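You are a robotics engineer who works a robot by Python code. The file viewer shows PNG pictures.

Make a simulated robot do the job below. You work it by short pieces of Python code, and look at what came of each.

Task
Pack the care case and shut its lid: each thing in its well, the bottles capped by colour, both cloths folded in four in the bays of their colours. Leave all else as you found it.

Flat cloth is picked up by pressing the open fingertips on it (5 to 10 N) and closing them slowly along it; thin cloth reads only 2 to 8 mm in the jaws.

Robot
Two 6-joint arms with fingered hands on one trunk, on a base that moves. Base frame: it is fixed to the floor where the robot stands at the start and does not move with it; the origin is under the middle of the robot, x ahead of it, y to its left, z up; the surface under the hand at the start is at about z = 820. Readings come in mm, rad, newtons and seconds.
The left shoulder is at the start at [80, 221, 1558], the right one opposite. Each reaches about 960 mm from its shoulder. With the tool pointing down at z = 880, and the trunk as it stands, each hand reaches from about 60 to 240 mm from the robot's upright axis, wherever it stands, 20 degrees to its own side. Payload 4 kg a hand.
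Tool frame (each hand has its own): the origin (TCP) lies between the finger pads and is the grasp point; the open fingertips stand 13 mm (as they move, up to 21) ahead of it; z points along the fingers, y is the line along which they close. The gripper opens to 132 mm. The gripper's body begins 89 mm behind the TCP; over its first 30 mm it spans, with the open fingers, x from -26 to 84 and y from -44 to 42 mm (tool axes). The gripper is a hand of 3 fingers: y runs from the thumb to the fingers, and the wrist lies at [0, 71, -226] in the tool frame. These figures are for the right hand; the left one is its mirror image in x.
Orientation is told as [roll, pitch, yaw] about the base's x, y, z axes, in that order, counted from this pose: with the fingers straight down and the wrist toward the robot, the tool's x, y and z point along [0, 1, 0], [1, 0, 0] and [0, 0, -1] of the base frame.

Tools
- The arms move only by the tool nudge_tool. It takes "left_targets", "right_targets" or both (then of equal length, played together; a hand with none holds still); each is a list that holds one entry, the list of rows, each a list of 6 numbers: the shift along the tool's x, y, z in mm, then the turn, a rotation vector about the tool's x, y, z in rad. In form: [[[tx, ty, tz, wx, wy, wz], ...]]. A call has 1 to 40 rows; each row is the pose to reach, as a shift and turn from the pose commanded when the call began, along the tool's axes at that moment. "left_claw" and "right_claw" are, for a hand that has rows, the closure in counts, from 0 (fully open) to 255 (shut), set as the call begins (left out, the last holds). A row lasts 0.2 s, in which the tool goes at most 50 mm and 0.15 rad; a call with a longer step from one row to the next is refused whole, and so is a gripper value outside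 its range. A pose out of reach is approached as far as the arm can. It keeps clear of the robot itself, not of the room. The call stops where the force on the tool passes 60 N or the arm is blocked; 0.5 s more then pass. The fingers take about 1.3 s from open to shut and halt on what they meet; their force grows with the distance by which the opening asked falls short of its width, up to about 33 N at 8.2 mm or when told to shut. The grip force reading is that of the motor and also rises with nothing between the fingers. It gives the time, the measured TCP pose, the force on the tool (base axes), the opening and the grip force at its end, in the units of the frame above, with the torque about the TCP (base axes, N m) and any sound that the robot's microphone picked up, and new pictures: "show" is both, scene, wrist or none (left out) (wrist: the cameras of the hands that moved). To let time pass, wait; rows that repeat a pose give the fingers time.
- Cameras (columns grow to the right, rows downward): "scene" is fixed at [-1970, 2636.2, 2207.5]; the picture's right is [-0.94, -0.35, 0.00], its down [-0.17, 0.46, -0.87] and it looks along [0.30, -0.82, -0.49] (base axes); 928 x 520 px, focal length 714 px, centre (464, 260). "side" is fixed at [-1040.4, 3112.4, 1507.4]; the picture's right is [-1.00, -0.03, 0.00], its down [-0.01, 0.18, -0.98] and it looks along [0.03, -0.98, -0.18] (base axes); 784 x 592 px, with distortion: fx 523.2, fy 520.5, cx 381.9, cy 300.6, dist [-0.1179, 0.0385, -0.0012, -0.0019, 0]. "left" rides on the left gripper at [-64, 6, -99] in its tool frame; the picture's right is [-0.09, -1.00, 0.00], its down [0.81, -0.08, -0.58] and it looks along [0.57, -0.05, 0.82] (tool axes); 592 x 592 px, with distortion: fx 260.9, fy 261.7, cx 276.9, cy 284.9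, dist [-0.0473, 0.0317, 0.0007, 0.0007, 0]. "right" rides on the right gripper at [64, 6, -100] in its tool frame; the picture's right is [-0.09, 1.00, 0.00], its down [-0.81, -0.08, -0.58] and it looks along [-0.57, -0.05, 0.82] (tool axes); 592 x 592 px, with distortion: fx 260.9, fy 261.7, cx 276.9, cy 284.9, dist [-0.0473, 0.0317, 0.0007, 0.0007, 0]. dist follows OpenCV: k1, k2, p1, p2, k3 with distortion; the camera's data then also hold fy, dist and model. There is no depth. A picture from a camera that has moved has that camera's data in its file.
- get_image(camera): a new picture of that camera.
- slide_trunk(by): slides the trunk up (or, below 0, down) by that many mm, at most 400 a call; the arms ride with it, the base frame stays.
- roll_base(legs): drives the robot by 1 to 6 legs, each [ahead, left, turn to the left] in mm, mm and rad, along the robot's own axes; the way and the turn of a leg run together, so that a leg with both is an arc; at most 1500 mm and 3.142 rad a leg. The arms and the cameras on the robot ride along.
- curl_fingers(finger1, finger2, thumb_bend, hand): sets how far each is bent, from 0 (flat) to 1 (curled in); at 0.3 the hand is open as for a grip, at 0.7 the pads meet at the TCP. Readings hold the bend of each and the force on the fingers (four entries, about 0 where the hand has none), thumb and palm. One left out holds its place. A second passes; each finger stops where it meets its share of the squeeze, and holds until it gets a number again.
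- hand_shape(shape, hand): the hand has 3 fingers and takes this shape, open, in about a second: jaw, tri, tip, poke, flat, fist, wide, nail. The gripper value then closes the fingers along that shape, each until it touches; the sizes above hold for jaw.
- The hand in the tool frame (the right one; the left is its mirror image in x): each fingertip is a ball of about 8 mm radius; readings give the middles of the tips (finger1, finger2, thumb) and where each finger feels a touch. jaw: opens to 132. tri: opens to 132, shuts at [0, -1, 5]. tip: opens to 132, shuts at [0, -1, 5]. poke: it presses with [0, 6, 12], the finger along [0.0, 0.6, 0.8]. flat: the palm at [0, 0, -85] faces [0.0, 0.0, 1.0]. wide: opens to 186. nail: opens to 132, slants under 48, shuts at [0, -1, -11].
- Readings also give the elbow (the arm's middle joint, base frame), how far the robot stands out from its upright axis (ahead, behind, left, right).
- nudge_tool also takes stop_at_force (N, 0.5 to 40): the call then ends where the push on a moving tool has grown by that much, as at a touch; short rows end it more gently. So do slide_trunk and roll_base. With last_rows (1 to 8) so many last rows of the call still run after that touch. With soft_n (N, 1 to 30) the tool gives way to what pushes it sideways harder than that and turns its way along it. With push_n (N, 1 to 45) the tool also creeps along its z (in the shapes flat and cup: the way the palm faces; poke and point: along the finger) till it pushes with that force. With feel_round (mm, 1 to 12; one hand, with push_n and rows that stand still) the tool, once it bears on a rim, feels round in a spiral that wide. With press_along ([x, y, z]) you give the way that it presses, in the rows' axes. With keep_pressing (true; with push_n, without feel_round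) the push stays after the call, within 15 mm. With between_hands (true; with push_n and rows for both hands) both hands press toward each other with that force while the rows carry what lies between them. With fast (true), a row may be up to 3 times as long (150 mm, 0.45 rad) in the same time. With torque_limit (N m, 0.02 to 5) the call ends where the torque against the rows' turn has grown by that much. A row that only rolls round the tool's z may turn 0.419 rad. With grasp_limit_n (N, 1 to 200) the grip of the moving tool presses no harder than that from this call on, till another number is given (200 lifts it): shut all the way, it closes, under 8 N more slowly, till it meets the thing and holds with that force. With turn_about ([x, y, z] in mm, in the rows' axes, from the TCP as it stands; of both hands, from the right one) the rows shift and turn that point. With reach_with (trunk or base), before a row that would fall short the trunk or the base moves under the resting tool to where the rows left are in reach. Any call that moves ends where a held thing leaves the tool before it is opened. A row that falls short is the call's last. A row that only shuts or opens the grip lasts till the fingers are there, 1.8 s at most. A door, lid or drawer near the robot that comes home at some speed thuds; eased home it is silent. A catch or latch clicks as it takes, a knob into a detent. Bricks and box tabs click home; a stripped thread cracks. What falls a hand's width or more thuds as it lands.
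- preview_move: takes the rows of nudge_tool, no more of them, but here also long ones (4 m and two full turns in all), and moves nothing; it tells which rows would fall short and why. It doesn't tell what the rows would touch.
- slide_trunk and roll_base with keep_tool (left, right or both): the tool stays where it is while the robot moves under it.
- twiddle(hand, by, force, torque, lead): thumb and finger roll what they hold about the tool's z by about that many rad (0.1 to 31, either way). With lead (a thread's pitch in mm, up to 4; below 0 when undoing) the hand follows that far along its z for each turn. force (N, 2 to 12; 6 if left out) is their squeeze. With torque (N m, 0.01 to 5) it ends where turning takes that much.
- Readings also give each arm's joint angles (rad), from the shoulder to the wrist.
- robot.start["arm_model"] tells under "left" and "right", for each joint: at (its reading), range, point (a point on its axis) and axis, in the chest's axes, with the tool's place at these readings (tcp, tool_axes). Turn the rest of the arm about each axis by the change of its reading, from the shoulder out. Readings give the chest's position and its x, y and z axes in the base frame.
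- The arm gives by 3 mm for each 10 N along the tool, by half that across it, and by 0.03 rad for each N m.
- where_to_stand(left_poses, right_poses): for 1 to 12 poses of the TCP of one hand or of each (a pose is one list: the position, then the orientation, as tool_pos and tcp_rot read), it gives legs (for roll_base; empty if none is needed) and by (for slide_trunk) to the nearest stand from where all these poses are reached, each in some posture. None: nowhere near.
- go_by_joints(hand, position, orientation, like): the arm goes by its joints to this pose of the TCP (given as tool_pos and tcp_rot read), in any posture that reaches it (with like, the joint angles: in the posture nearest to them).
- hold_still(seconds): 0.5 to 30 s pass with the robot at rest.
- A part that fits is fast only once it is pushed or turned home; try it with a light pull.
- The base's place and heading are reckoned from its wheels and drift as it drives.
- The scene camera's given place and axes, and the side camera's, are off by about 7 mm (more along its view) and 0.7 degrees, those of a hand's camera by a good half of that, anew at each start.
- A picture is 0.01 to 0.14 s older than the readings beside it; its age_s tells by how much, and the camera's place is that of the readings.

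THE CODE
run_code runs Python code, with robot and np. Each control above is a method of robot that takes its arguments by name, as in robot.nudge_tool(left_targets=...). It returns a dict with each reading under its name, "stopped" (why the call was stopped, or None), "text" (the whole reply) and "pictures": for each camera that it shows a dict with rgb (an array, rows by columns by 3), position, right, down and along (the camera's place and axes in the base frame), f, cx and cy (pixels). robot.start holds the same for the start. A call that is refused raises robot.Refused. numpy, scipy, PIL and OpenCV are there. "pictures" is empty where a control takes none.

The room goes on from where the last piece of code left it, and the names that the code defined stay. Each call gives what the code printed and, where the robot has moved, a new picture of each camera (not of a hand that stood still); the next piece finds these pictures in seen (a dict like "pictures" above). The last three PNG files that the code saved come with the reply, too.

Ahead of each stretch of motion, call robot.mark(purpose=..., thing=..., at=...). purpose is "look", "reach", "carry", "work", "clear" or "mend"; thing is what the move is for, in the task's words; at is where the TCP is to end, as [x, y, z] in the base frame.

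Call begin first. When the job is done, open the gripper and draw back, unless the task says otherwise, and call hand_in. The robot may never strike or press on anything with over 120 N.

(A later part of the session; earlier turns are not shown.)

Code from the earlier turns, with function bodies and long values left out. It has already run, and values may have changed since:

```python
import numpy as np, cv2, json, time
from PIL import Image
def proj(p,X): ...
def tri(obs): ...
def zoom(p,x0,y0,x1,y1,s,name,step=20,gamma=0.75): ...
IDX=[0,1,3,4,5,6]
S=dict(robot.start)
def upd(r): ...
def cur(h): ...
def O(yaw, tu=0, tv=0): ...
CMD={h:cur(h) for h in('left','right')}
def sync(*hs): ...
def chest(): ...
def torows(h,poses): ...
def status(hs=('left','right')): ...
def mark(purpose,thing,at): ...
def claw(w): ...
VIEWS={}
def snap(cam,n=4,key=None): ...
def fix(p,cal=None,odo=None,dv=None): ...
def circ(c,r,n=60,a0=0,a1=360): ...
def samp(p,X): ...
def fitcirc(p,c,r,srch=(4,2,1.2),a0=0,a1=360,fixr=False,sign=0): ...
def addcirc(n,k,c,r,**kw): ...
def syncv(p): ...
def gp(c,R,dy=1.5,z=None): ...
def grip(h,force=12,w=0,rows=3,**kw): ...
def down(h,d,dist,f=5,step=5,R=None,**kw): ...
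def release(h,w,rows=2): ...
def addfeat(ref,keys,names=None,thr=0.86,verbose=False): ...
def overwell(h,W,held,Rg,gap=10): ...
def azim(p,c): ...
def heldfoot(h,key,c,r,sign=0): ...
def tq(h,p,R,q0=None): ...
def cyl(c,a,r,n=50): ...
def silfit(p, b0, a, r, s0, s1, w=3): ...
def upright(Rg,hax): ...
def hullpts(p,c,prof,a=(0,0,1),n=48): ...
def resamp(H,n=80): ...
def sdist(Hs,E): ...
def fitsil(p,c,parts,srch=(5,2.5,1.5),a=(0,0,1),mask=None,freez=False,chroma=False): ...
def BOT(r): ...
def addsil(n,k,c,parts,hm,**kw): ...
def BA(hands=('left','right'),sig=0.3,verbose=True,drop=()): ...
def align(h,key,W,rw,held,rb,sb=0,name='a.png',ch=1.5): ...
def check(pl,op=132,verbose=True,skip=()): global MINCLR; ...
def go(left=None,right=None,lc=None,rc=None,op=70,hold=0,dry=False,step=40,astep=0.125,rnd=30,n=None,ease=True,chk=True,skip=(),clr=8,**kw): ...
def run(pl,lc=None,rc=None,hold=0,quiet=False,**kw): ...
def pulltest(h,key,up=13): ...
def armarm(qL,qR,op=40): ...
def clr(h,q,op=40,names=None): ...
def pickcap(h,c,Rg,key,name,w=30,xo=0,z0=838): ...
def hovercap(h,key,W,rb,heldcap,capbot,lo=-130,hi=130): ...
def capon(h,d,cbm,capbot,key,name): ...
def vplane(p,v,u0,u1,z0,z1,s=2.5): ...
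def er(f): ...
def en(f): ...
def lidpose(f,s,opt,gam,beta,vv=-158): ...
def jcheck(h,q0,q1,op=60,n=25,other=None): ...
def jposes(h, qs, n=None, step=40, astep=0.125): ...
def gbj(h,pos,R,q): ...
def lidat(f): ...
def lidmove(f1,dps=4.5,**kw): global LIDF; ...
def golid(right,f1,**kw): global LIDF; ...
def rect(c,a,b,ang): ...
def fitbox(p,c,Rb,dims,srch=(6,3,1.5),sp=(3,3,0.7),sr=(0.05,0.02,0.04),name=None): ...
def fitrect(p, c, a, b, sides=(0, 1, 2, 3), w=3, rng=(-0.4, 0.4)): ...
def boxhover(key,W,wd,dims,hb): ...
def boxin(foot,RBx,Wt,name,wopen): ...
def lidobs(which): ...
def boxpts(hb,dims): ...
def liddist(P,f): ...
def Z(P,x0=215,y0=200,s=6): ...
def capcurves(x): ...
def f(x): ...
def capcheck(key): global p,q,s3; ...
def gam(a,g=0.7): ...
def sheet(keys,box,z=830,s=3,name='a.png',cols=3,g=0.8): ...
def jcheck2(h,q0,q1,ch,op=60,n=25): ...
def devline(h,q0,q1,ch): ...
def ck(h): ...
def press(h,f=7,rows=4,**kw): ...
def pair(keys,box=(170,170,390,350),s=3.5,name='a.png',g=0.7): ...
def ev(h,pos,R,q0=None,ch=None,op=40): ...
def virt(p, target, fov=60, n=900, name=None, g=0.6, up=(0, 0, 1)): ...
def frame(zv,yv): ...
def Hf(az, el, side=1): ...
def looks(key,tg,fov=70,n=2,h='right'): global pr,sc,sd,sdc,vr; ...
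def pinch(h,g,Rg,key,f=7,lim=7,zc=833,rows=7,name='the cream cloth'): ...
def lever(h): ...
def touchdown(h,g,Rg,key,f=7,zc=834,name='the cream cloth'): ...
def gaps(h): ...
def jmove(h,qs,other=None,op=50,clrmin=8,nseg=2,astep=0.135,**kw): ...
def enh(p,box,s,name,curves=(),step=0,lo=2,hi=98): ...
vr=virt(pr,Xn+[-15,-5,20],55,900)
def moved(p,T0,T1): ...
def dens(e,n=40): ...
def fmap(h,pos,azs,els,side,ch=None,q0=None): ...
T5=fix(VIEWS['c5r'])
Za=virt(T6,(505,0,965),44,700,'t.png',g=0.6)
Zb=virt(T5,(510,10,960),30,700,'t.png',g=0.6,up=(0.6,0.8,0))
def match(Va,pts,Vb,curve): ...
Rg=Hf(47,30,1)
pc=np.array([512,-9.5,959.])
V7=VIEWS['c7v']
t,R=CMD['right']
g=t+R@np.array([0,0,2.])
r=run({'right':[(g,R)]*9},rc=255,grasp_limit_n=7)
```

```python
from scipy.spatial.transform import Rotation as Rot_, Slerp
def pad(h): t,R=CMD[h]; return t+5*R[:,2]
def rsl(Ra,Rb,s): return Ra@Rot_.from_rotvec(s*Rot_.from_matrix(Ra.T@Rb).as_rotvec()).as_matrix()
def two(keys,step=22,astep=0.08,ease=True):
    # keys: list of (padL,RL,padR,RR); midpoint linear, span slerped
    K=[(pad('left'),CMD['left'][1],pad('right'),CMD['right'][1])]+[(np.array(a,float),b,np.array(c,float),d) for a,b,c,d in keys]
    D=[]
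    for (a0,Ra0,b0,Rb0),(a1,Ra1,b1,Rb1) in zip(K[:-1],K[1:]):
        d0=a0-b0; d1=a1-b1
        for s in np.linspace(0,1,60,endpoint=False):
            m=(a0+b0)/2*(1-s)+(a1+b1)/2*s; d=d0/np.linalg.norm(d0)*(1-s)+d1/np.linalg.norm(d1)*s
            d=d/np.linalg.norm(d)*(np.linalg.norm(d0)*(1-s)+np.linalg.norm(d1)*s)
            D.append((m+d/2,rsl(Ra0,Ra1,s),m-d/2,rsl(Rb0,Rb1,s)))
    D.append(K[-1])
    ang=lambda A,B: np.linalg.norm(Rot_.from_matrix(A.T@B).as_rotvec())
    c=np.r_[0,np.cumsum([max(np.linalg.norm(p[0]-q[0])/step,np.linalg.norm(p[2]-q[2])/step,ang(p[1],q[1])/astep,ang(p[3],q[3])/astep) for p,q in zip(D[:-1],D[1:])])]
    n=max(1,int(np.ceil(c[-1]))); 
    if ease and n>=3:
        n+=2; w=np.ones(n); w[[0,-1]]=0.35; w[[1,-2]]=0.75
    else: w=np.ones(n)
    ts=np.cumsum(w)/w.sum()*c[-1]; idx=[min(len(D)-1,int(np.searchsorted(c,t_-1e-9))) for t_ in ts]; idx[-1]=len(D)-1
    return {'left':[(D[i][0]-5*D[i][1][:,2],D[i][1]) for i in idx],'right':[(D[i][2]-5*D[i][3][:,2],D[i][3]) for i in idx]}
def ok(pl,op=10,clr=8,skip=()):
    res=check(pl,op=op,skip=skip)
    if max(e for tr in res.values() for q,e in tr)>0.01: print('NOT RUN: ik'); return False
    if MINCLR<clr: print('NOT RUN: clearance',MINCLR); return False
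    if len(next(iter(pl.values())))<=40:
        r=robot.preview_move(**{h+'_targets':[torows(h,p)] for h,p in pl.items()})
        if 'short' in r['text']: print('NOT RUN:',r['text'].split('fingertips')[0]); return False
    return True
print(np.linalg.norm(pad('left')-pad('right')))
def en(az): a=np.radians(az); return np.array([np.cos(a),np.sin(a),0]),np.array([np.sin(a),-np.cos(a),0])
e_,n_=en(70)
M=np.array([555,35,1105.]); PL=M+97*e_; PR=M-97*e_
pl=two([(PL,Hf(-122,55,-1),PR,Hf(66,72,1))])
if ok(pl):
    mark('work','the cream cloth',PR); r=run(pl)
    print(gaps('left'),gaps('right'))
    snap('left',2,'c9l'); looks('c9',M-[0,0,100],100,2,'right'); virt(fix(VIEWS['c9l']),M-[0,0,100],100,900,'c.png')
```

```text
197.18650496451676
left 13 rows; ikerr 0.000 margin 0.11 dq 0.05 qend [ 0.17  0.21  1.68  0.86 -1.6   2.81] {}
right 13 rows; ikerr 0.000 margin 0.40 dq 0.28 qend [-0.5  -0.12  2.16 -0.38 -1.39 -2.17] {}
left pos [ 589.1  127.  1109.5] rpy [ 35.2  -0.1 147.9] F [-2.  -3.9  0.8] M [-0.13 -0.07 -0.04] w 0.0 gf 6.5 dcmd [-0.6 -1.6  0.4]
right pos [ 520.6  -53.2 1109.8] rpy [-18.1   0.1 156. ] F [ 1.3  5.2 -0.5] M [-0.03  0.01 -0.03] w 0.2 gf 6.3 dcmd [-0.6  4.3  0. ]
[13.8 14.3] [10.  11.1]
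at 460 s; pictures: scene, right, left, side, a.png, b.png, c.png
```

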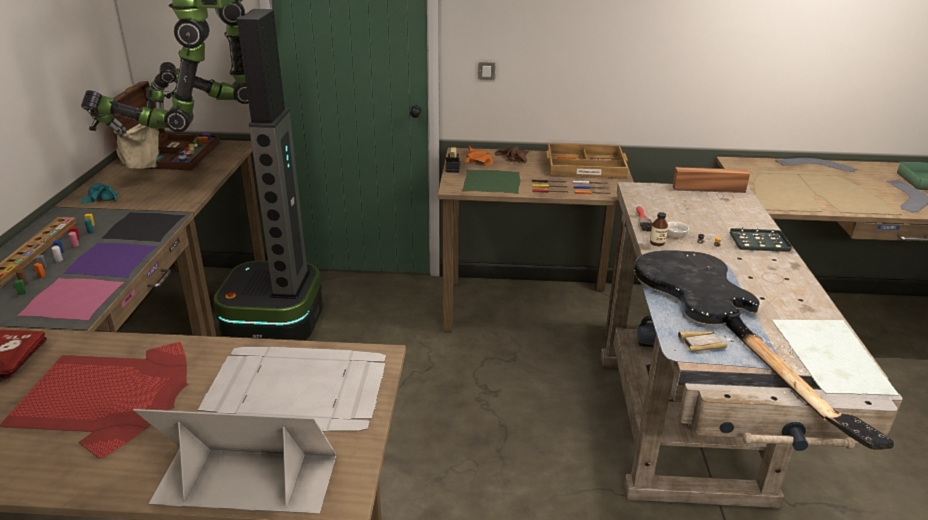

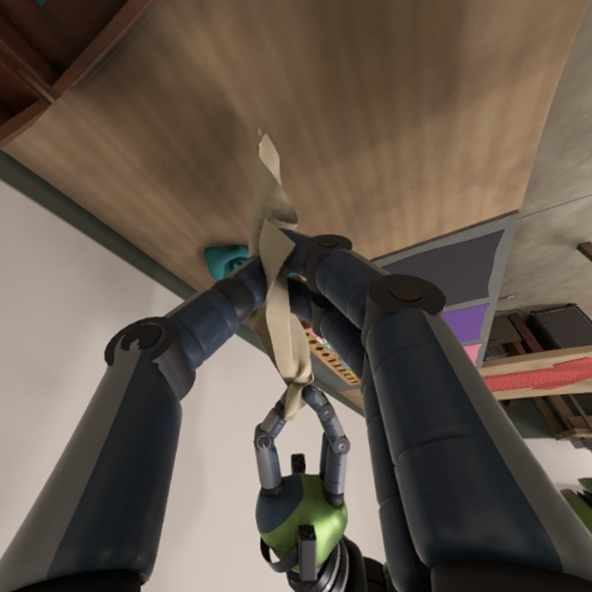

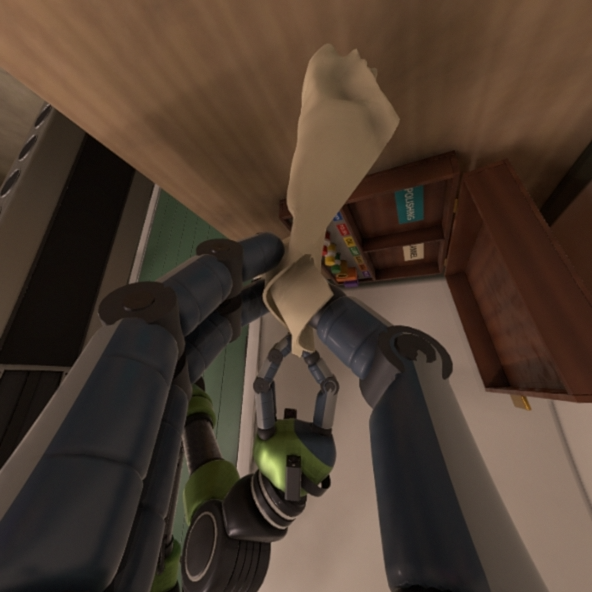

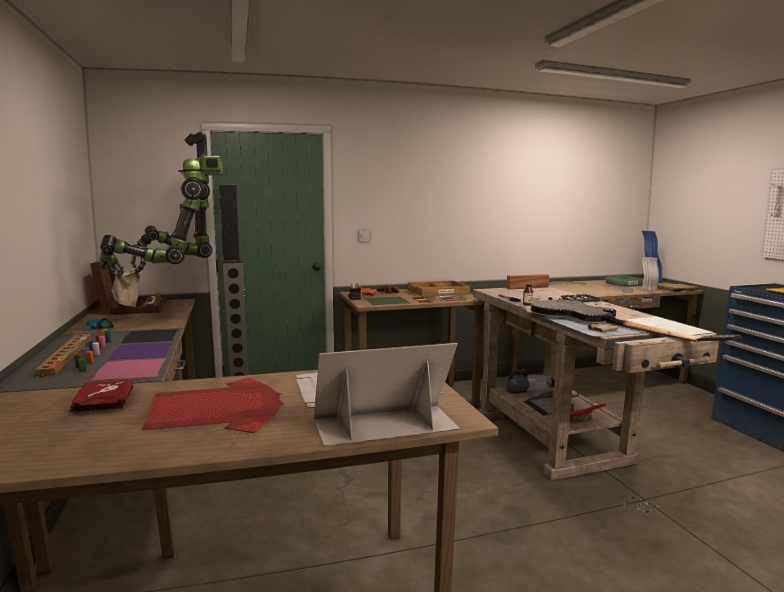

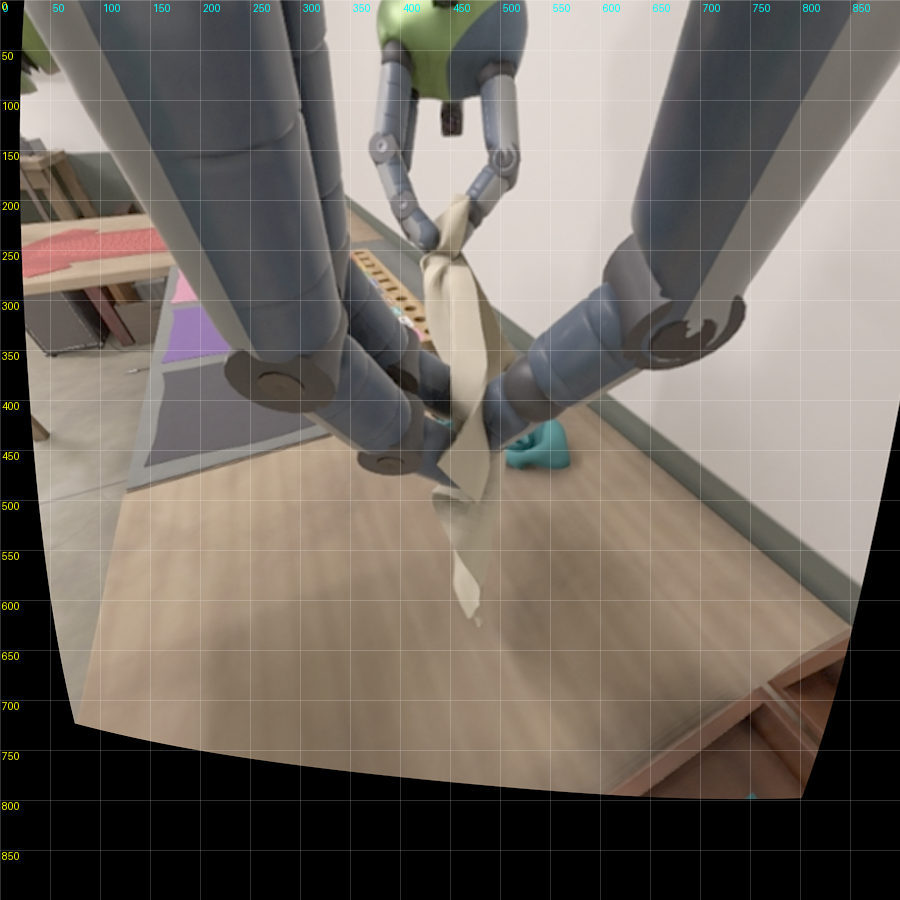

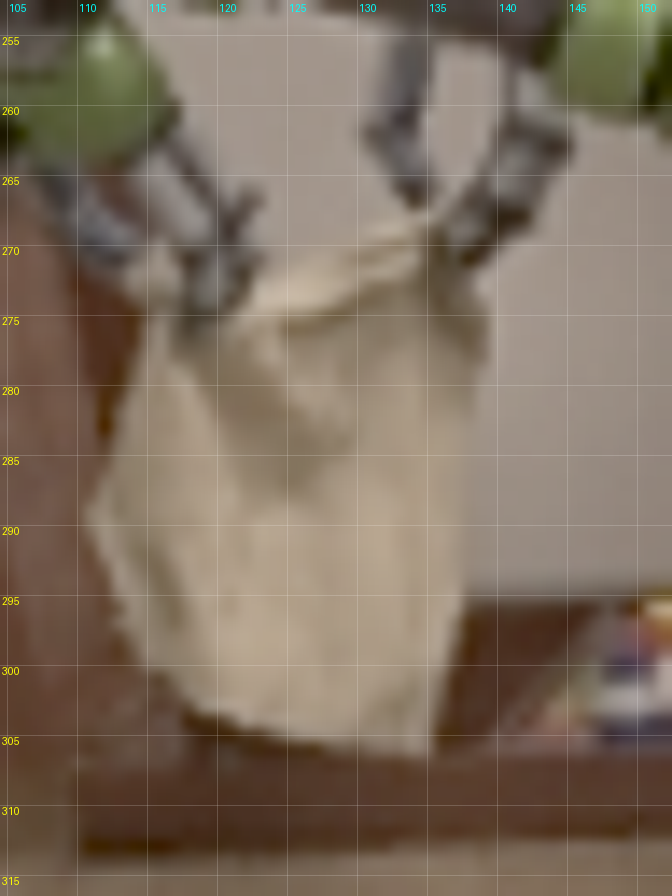

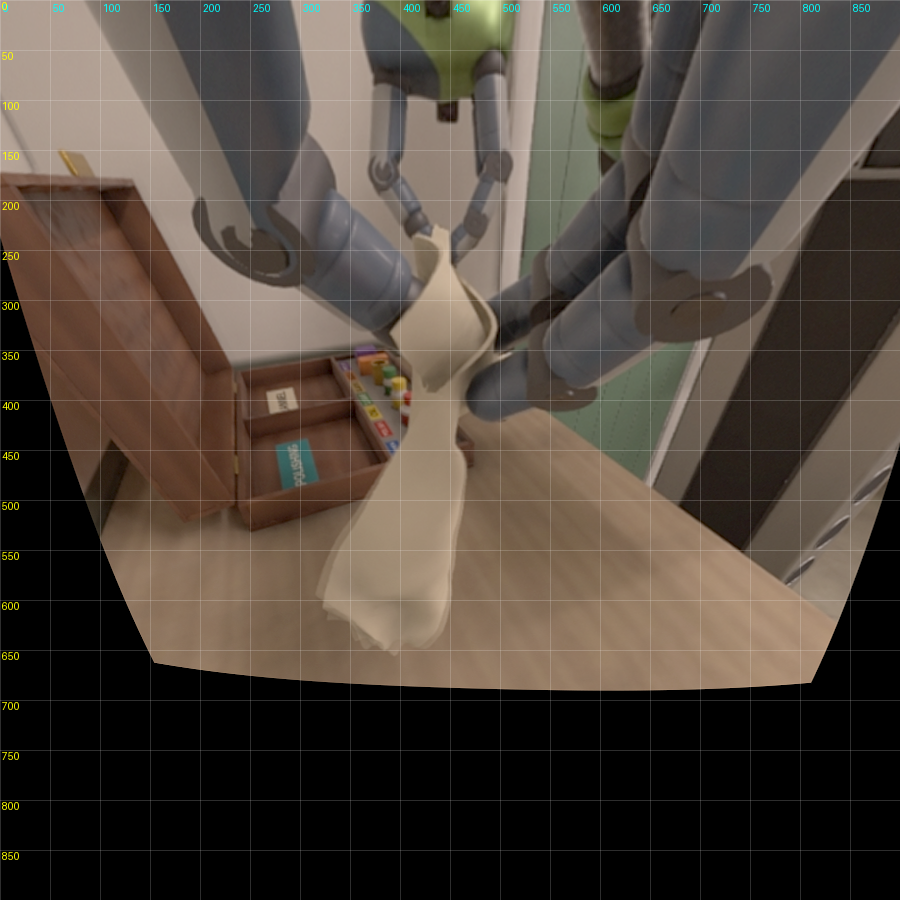

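```python
PL=M+92*e_; PR=M-92*e_
pl=two([(PL,CMD['left'][1],PR,CMD['right'][1])]); r=run(pl,hold=1)
print(gaps('left'),gaps('right'))
sc=snap('scene',6); 
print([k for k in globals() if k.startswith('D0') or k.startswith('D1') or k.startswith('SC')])
I=sc['rgb'][110:180,105:175]; Image.fromarray(np.clip(255*(I/255.)**0.7,0,255).astype(np.uint8)).resize((840,840),Image.BICUBIC).save('a.png')
snap('left',2,'d0l'); snap('right',2,'d0r')
virt(fix(VIEWS['d0l']),(600,115,930),50,900,'b.png'); virt(fix(VIEWS['d0r']),(555,35,930),60,900,'c.png');
```

```text
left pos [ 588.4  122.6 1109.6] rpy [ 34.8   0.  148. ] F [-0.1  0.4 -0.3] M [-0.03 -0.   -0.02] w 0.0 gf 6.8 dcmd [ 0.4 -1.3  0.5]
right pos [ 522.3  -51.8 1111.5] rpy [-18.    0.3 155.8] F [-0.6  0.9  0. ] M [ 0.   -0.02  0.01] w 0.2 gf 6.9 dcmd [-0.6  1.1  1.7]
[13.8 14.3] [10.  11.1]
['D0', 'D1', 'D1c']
at 461 s; pictures: scene, right, left, side, a.png, b.png, c.png
```

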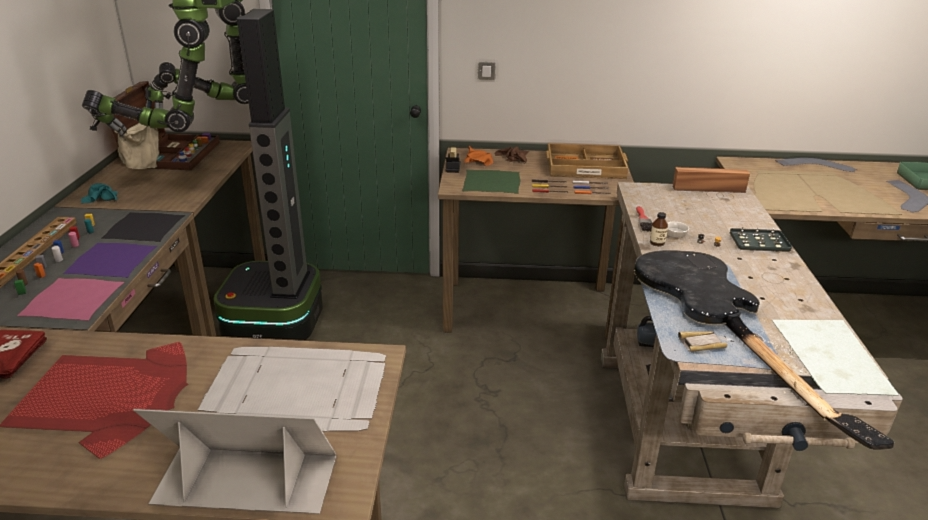

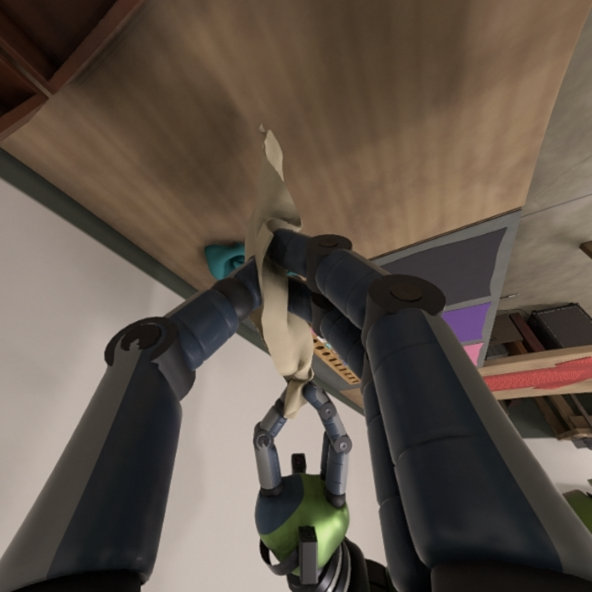

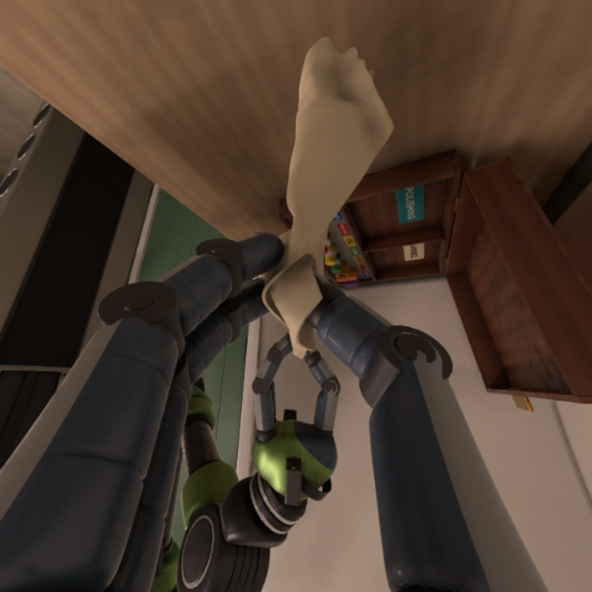

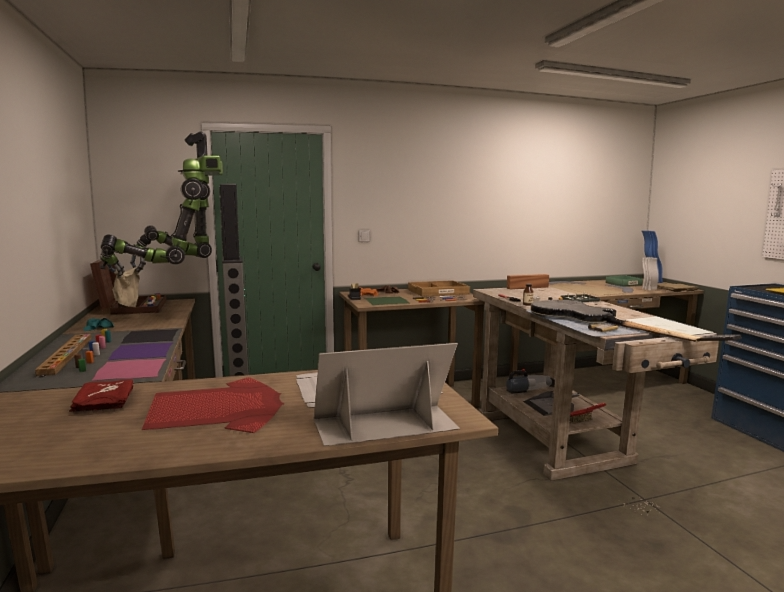

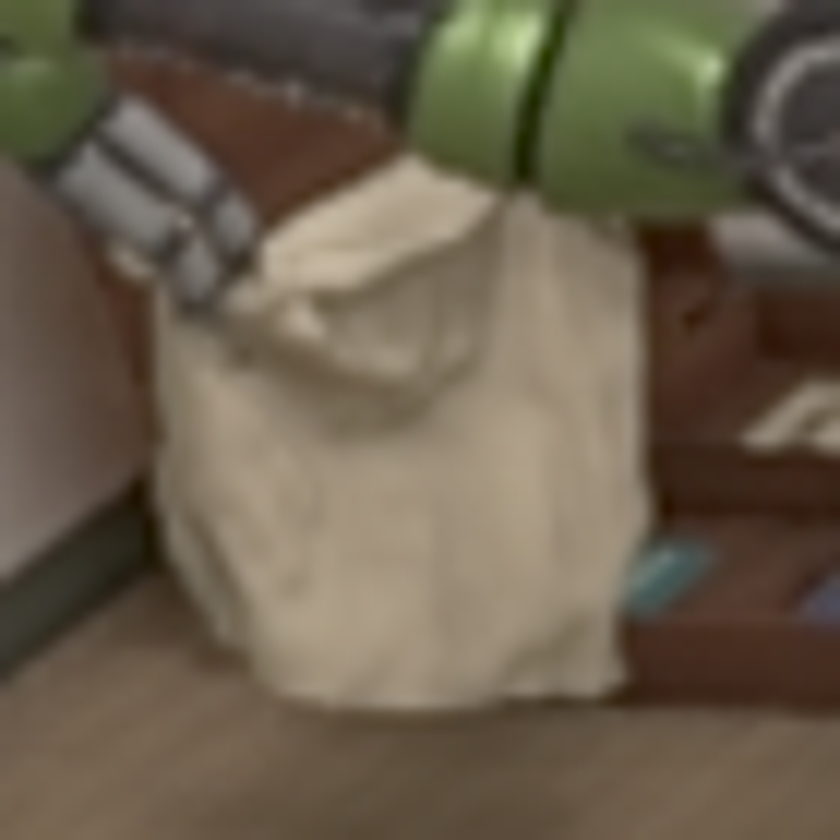

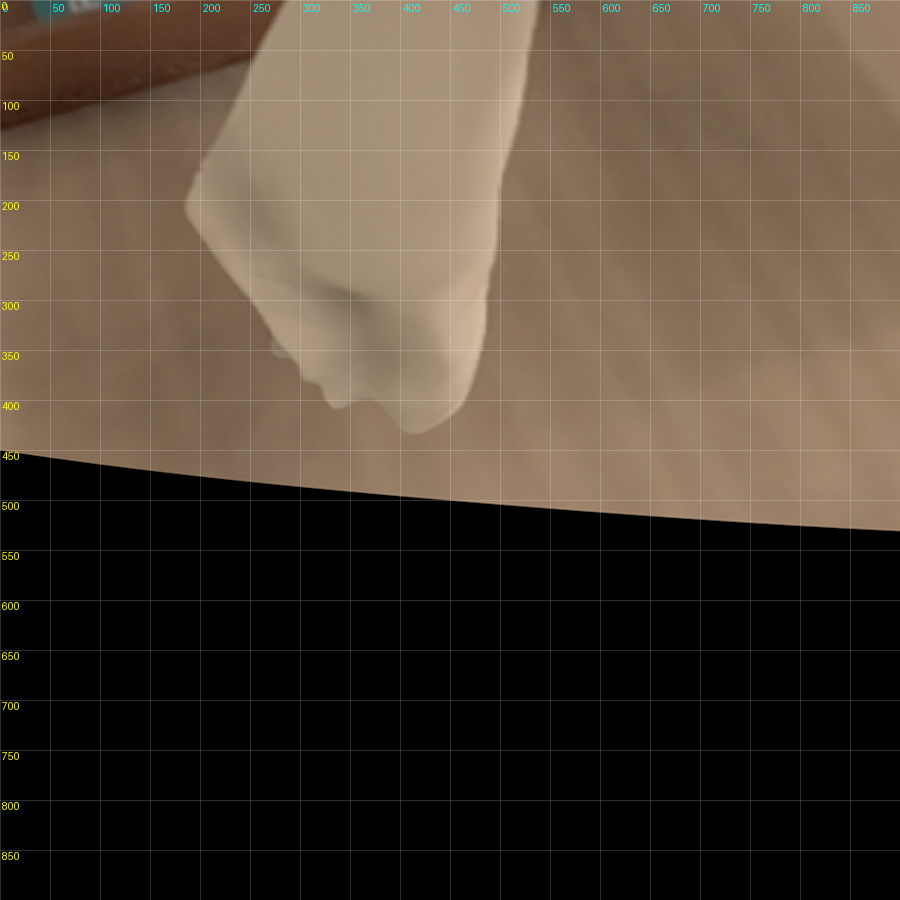

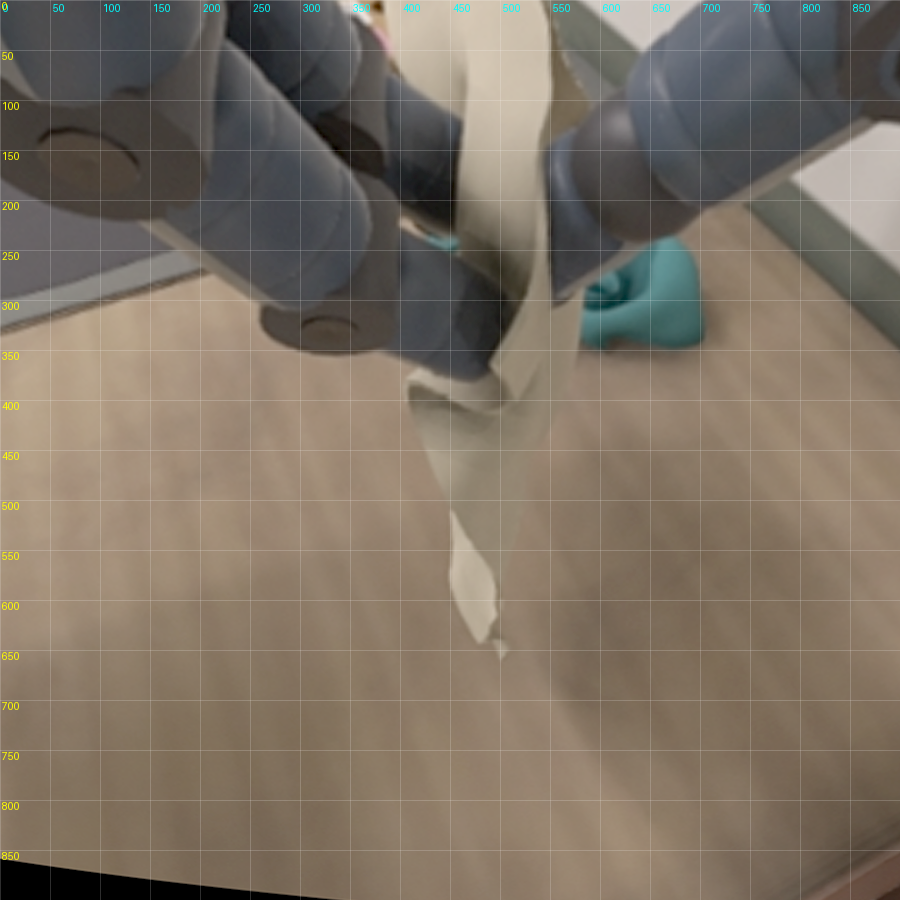

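```python
sheet(['c1r'],(230,873,-200,330),z=825,s=1.5,name='a.png',cols=1)
c0=chest(); 
for dz in(-70,-130,-200):
    ch=(c0[0]+[0,0,dz],c0[1])
    for h,p,R in[('left',(405,165,842),Hf(-118,62,-1)),('right',(342,-8,842),Hf(68,75,1)),('left',(610,95,1035),Hf(-122,55,-1)),('right',(548,-78,1035),Hf(66,72,1)),('left',(600,110,834),O(120)),('left',(600,110,834),O(70))]:
        q,e,m,c=ev(h,p,R,ch=ch); print(dz,h,p,q[IDX].round(2),round(e,3),m,c)
```

```text
-70 left (405, 165, 842) [ 0.37 -0.29  1.69  0.84 -1.3   2.27] 0.0 0.71 {'bench': 4}
-70 right (342, -8, 842) [-1.1  -0.38  1.8  -0.73 -1.21 -1.37] 0.0 0.76 {'bench': 7}
-70 left (610, 95, 1035) [ 0.09  0.25  1.61  0.83 -1.52  2.83] 0.0 0.17 {}
-70 right (548, -78, 1035) [-0.4  -0.08  2.11 -0.32 -1.34 -2.25] 0.0 0.46 {}
-70 left (600, 110, 834) [-0.07  0.11  1.33  0.64 -1.1   1.97] 0.0 0.91 {'bench': 1, 'cloth2': 15}
-70 left (600, 110, 834) [-0.05  0.29  1.09  0.66 -1.61  1.22] 0.0 0.39 {'bench': 1, 'cloth2': -10}
-130 left (405, 165, 842) [ 0.37 -0.33  1.89  0.82 -1.41  2.4 ] 0.0 0.59 {'bench': 4}
-130 right (342, -8, 842) [-1.1  -0.4   2.   -0.69 -1.33 -1.48] 0.0 0.57 {'bench': 7}
-130 left (610, 95, 1035) [ 0.09  0.3   1.73  0.83 -1.63  2.95] 0.0 0.05 {}
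-130 right (548, -78, 1035) [-0.4  -0.01  2.22 -0.31 -1.52 -2.31] 0.0 0.34 {}
-130 left (600, 110, 834) [-0.07  0.09  1.54  0.6  -1.25  2.08] 0.0 0.76 {'bench': 1, 'cloth2': 15}
-130 left (600, 110, 834) [-0.05  0.25  1.32  0.68 -1.77  1.34] 0.0 0.24 {'bench': 1, 'cloth2': -10}
-200 left (405, 165, 842) [ 0.37 -0.33  2.1   0.8  -1.55  2.55] 0.0 0.45 {'bench': 4}
-200 right (342, -8, 842) [-1.1  -0.4   2.2  -0.67 -1.49 -1.62] 0.0 0.37 {'bench': 7}
-200 left (610, 95, 1035) [ 0.09  0.38  1.84  0.85 -1.75  3.  ] 0.093 0.0 {}
-200 right (548, -78, 1035) [-0.4   0.12  2.32 -0.32 -1.74 -2.38] 0.0 0.24 {}
-200 left (600, 110, 834) [-0.07  0.1   1.73  0.57 -1.42  2.2 ] 0.0 0.59 {'bench': 1, 'cloth2': 15}
-200 left (600, 110, 834) [-0.05  0.25  1.53  0.71 -1.92  1.48] 0.0 0.08 {'bench': 1, 'cloth2': -10}
at 461 s; pictures: a.png
```

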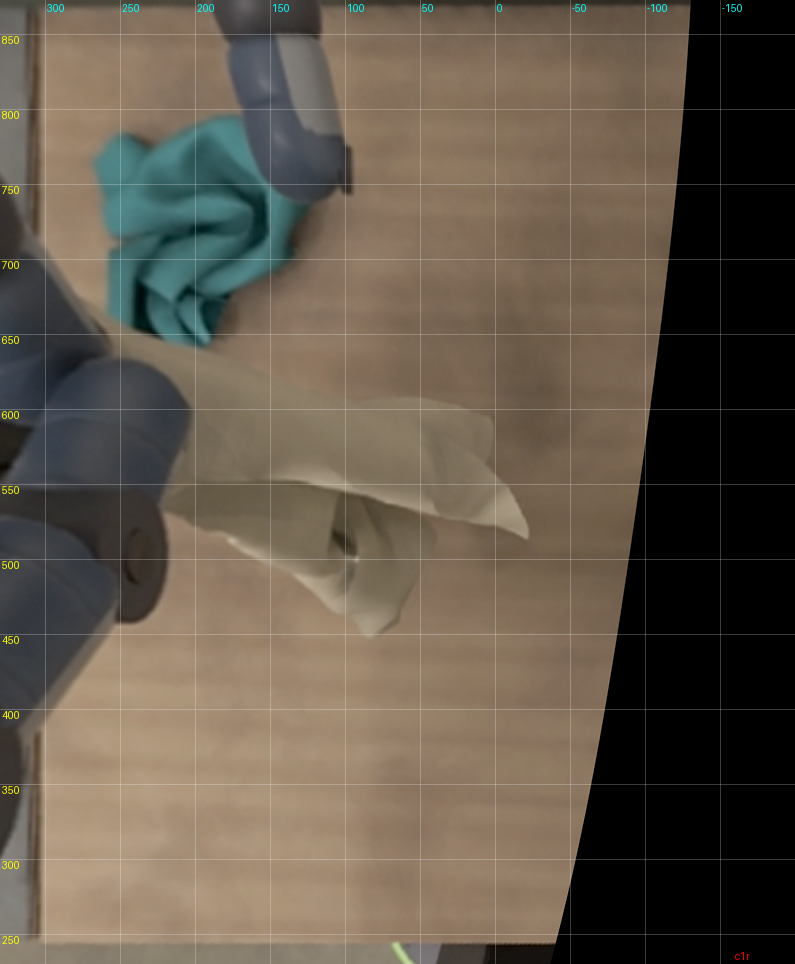

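```python
M1=np.array([378,72,843.]); mark('work','the cream cloth',M1-92*e_)
r=upd(robot.slide_trunk(by=-45)); sync(); status()
M0=np.array([598,-4,1050.])
pl=two([(M0+92*e_,Hf(-122,56,-1),M0-92*e_,Hf(66,72,1)),(M1+[28,-10,8]+92*e_,Hf(-118,64,-1),M1+[28,-10,8]-92*e_,Hf(68,80,1)),(M1+92*e_,Hf(-118,64,-1),M1-92*e_,Hf(68,80,1))],step=17)
print(ok(pl,clr=2))
```

```text
left pos [ 587.5  122.8 1065.7] rpy [ 35.    0.1 147.9] F [-0.4 -0.2 -0.4] M [-0.    0.02 -0.01] w 0.0 gf 6.9 dcmd [0. 0. 0.]
right pos [ 522.2  -50.8 1066.3] rpy [-18.    0.2 156. ] F [-0.1  0.9 -0.1] M [-0.01  0.03 -0.01] w 0.2 gf 6.9 dcmd [0. 0. 0.]
left 25 rows; ikerr 0.000 margin 0.18 dq 0.05 qend [ 0.32 -0.28  1.63  0.84 -1.22  2.25] {'bench': (10, 'fing', 24)}
right 25 rows; ikerr 0.000 margin 0.42 dq 0.06 qend [-1.08 -0.33  1.72 -0.72 -1.24 -1.43] {'bench': (13, 'fing', 24)}
True
at 463 s; pictures: scene, right, left, side
```

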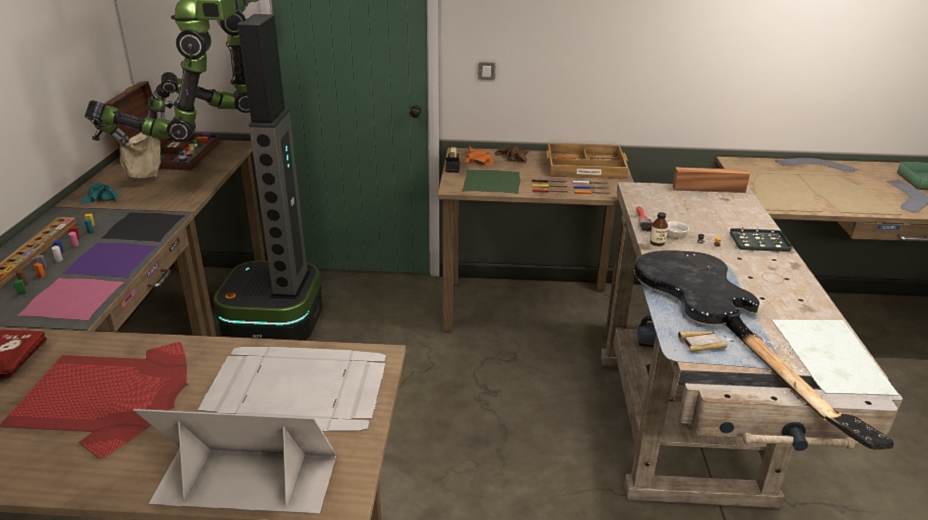

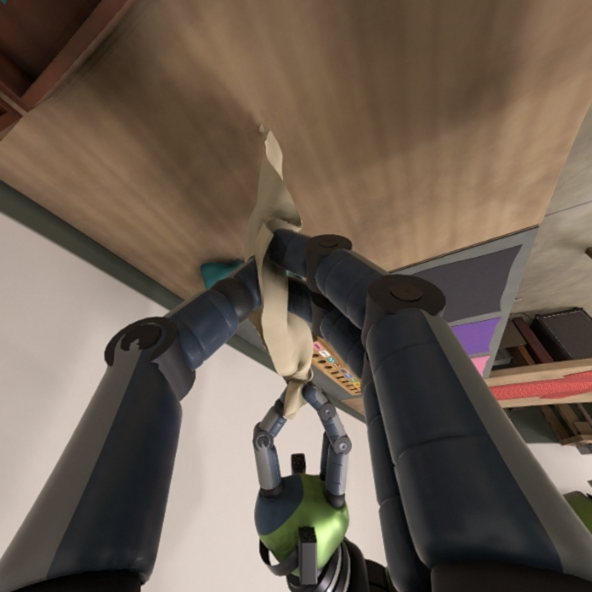

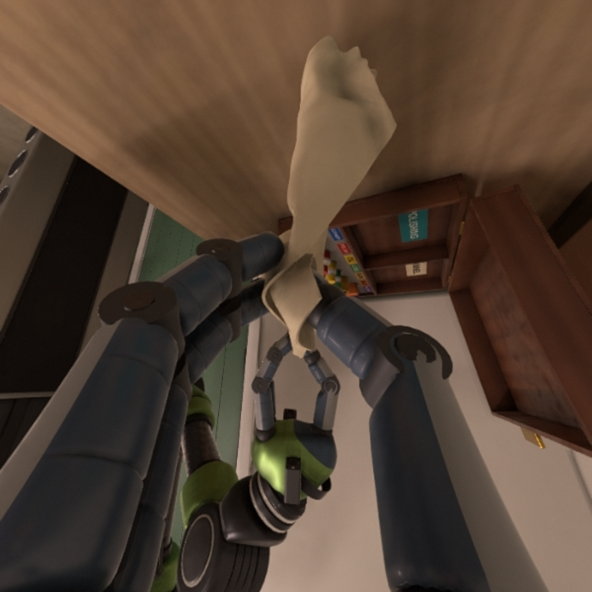

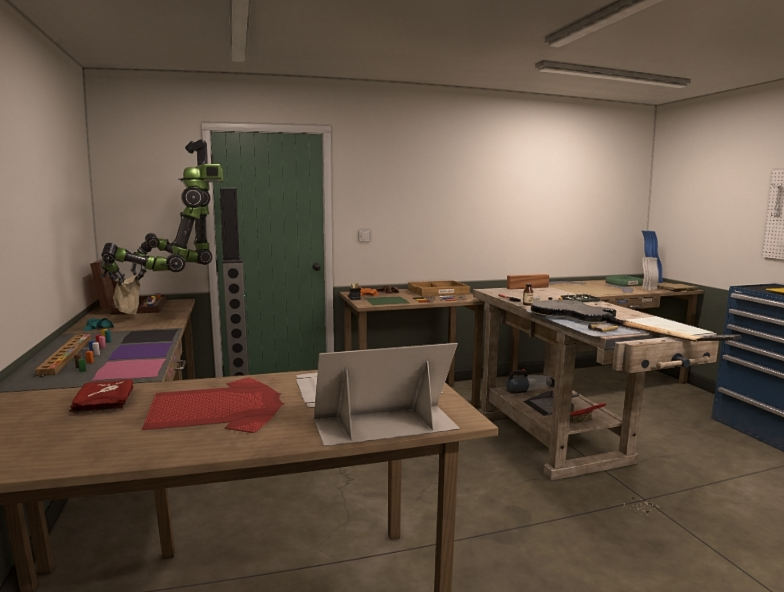

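```python
print([round(p[0][2]) for p in pl['right']])
k=18
r=run({h:pl[h][:k] for h in pl}); rest={h:pl[h][k:] for h in pl}
print(gaps('left'),gaps('right'))
snap('left',2,'d1l'); snap('right',2,'d1r')
sheet(['d1l','d1r'],(330,680,-130,230),z=822,s=2,name='a.png',cols=2)
```

```text
[1065, 1063, 1060, 1057, 1048, 1038, 1028, 1015, 1005, 992, 982, 969, 959, 949, 935, 926, 912, 902, 889, 879, 869, 856, 852, 849, 848]
left pos [485.3 135.5 900.7] rpy [ 27.8  -0.2 151.3] F [-1.7 -1.5 -0.2] M [-0.04  0.02 -0.03] w 0.0 gf 7.3 dcmd [ 1.9  0.4 -1.2]
right pos [417.9 -41.2 903.1] rpy [-11.8   0.  157.8] F [ 1.2  1.4 -0.8] M [-0.04  0.   -0.01] w 0.2 gf 6.8 dcmd [-1.1 -0.4  0.8]
[13.8 14.3] [10.  11.1]
at 467 s; pictures: scene, right, left, side, a.png
```

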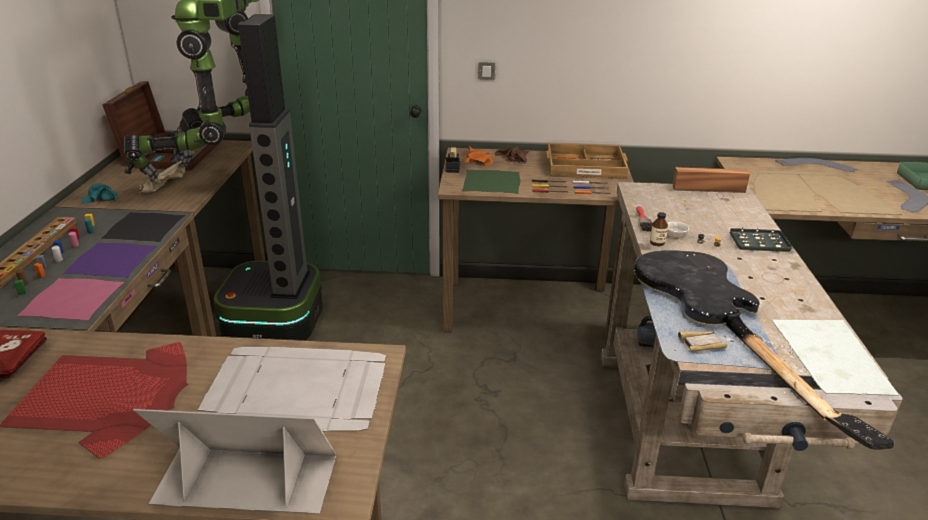

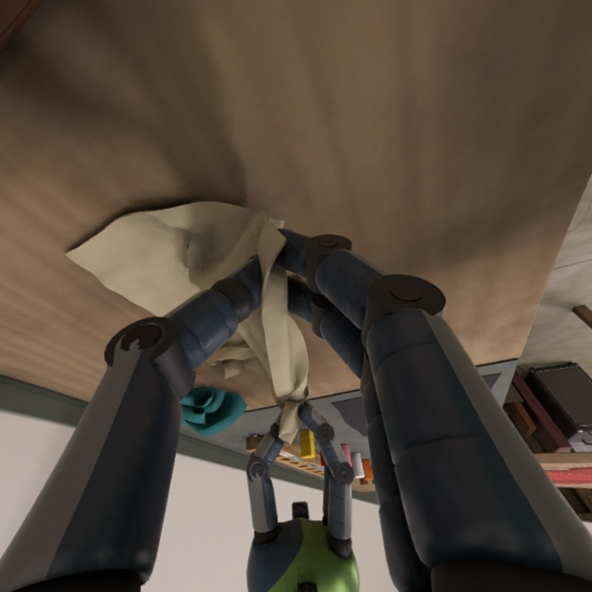

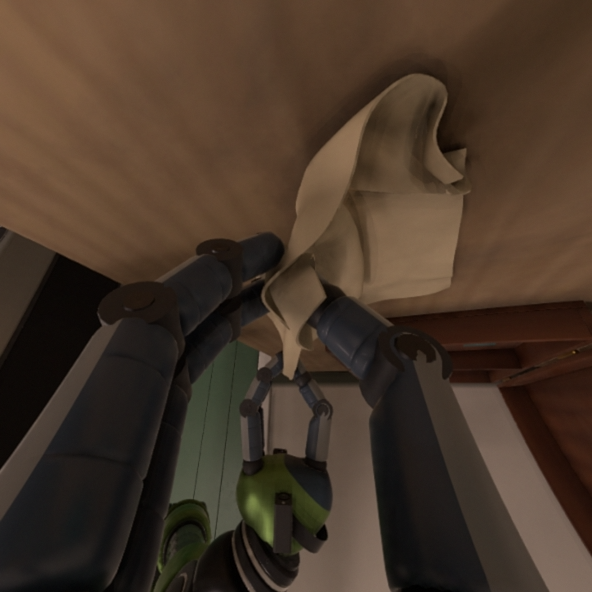

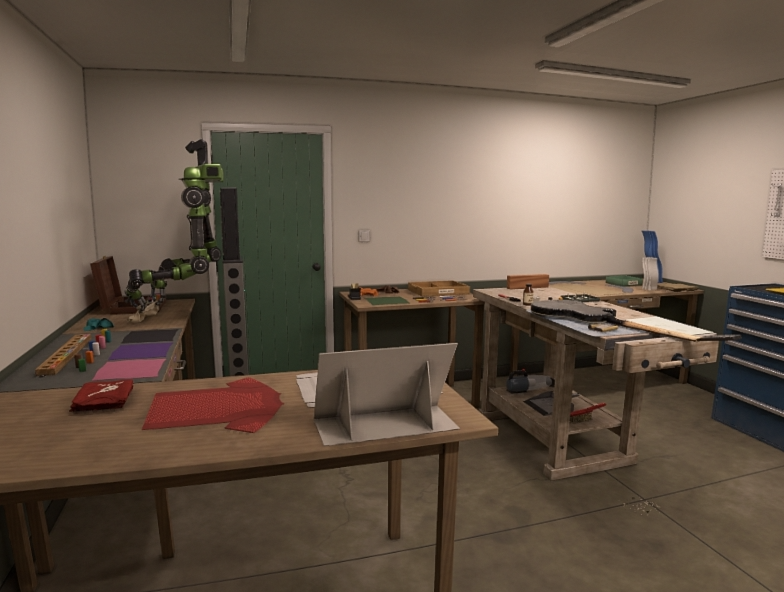

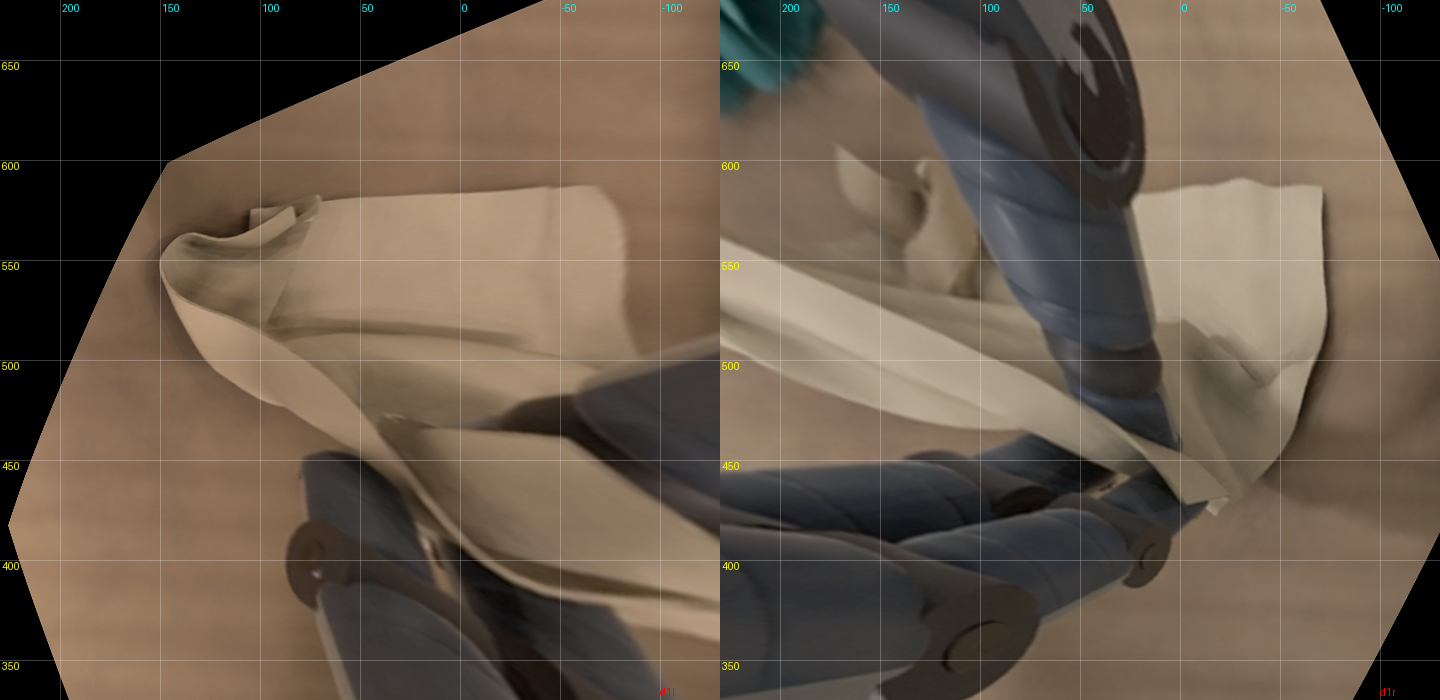

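```python
snap('left',6,'d1l')
v=virt(fix(VIEWS['d1l']),(562,105,830),40,900,None,up=(1,0,0)); zoom(v,0,0,900,900,1,'a.png',step=100,gamma=0.6)
I=np.array(Image.open('a.png').convert('RGB')).astype(float); Image.fromarray(np.clip((I-70)*2.2,0,255).astype(np.uint8)).save('a.png'); VIEWS['d1z']=v
print(v['position'])
```

```text
[527.63 220.53 948.52]
at 467 s; pictures: a.png
```

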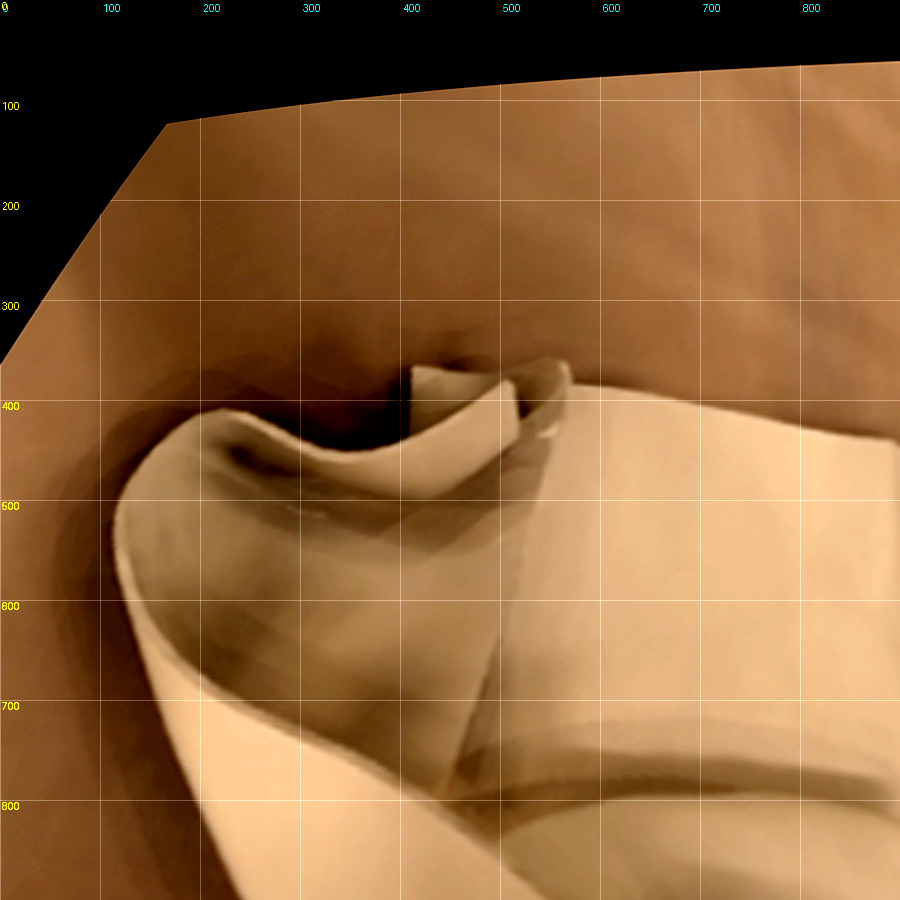

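```python
r=run(rest,quiet=True)
snap('left',2,'d2l'); snap('right',2,'d2r')
mark('clear','the cream cloth',M1-30*n_+[0,0,60])
r=run({h:[CMD[h]]*3 for h in('left','right')},lc=claw(22),rc=claw(22),quiet=True)
RL=CMD['left'][1]; RR=CMD['right'][1]; Ma=M1-30*n_+[0,0,-4]; Mb=M1-45*n_+[0,0,25]
pl=two([(Ma+98*e_,RL,Ma-98*e_,RR),(Mb+104*e_,RL,Mb-104*e_,RR),(Mb+112*e_+[20,0,70],Hf(-122,72,-1),Mb-112*e_+[20,0,70],Hf(66,84,1))],step=16)
if ok(pl,op=22,clr=2):
    r=run(pl)
snap('left',2,'d3l'); snap('right',2,'d3r')
sheet(['d3l','d3r'],(290,650,-120,240),z=822,s=2,name='a.png',cols=2)
```

```text
left 11 rows; ikerr 0.000 margin 0.55 dq 0.06 qend [ 0.39 -0.38  2.02  0.73 -1.44  2.29] {'bench': (7, 'fing', 2)}
right 11 rows; ikerr 0.000 margin 0.42 dq 0.06 qend [-1.18 -0.35  2.03 -0.7  -1.59 -1.55] {'bench': (10, 'fing', 2)}
left pos [396.3 194.2 942.8] rpy [ 17.7  -0.2 148.1] F [-0.3  0.2 -0.9] M [-0.01  0.    0.  ] w 22.8 gf 0.1 dcmd [1.4 0.2 0. ]
right pos [316.1 -19.3 942.9] rpy [ -6.1  -0.2 156.2] F [-0.3  1.1  0.1] M [-0.01 -0.01  0.01] w 22.6 gf 0.0 dcmd [-1.1 -0.9 -0.1]
at 473 s; pictures: scene, right, left, side, a.png
```

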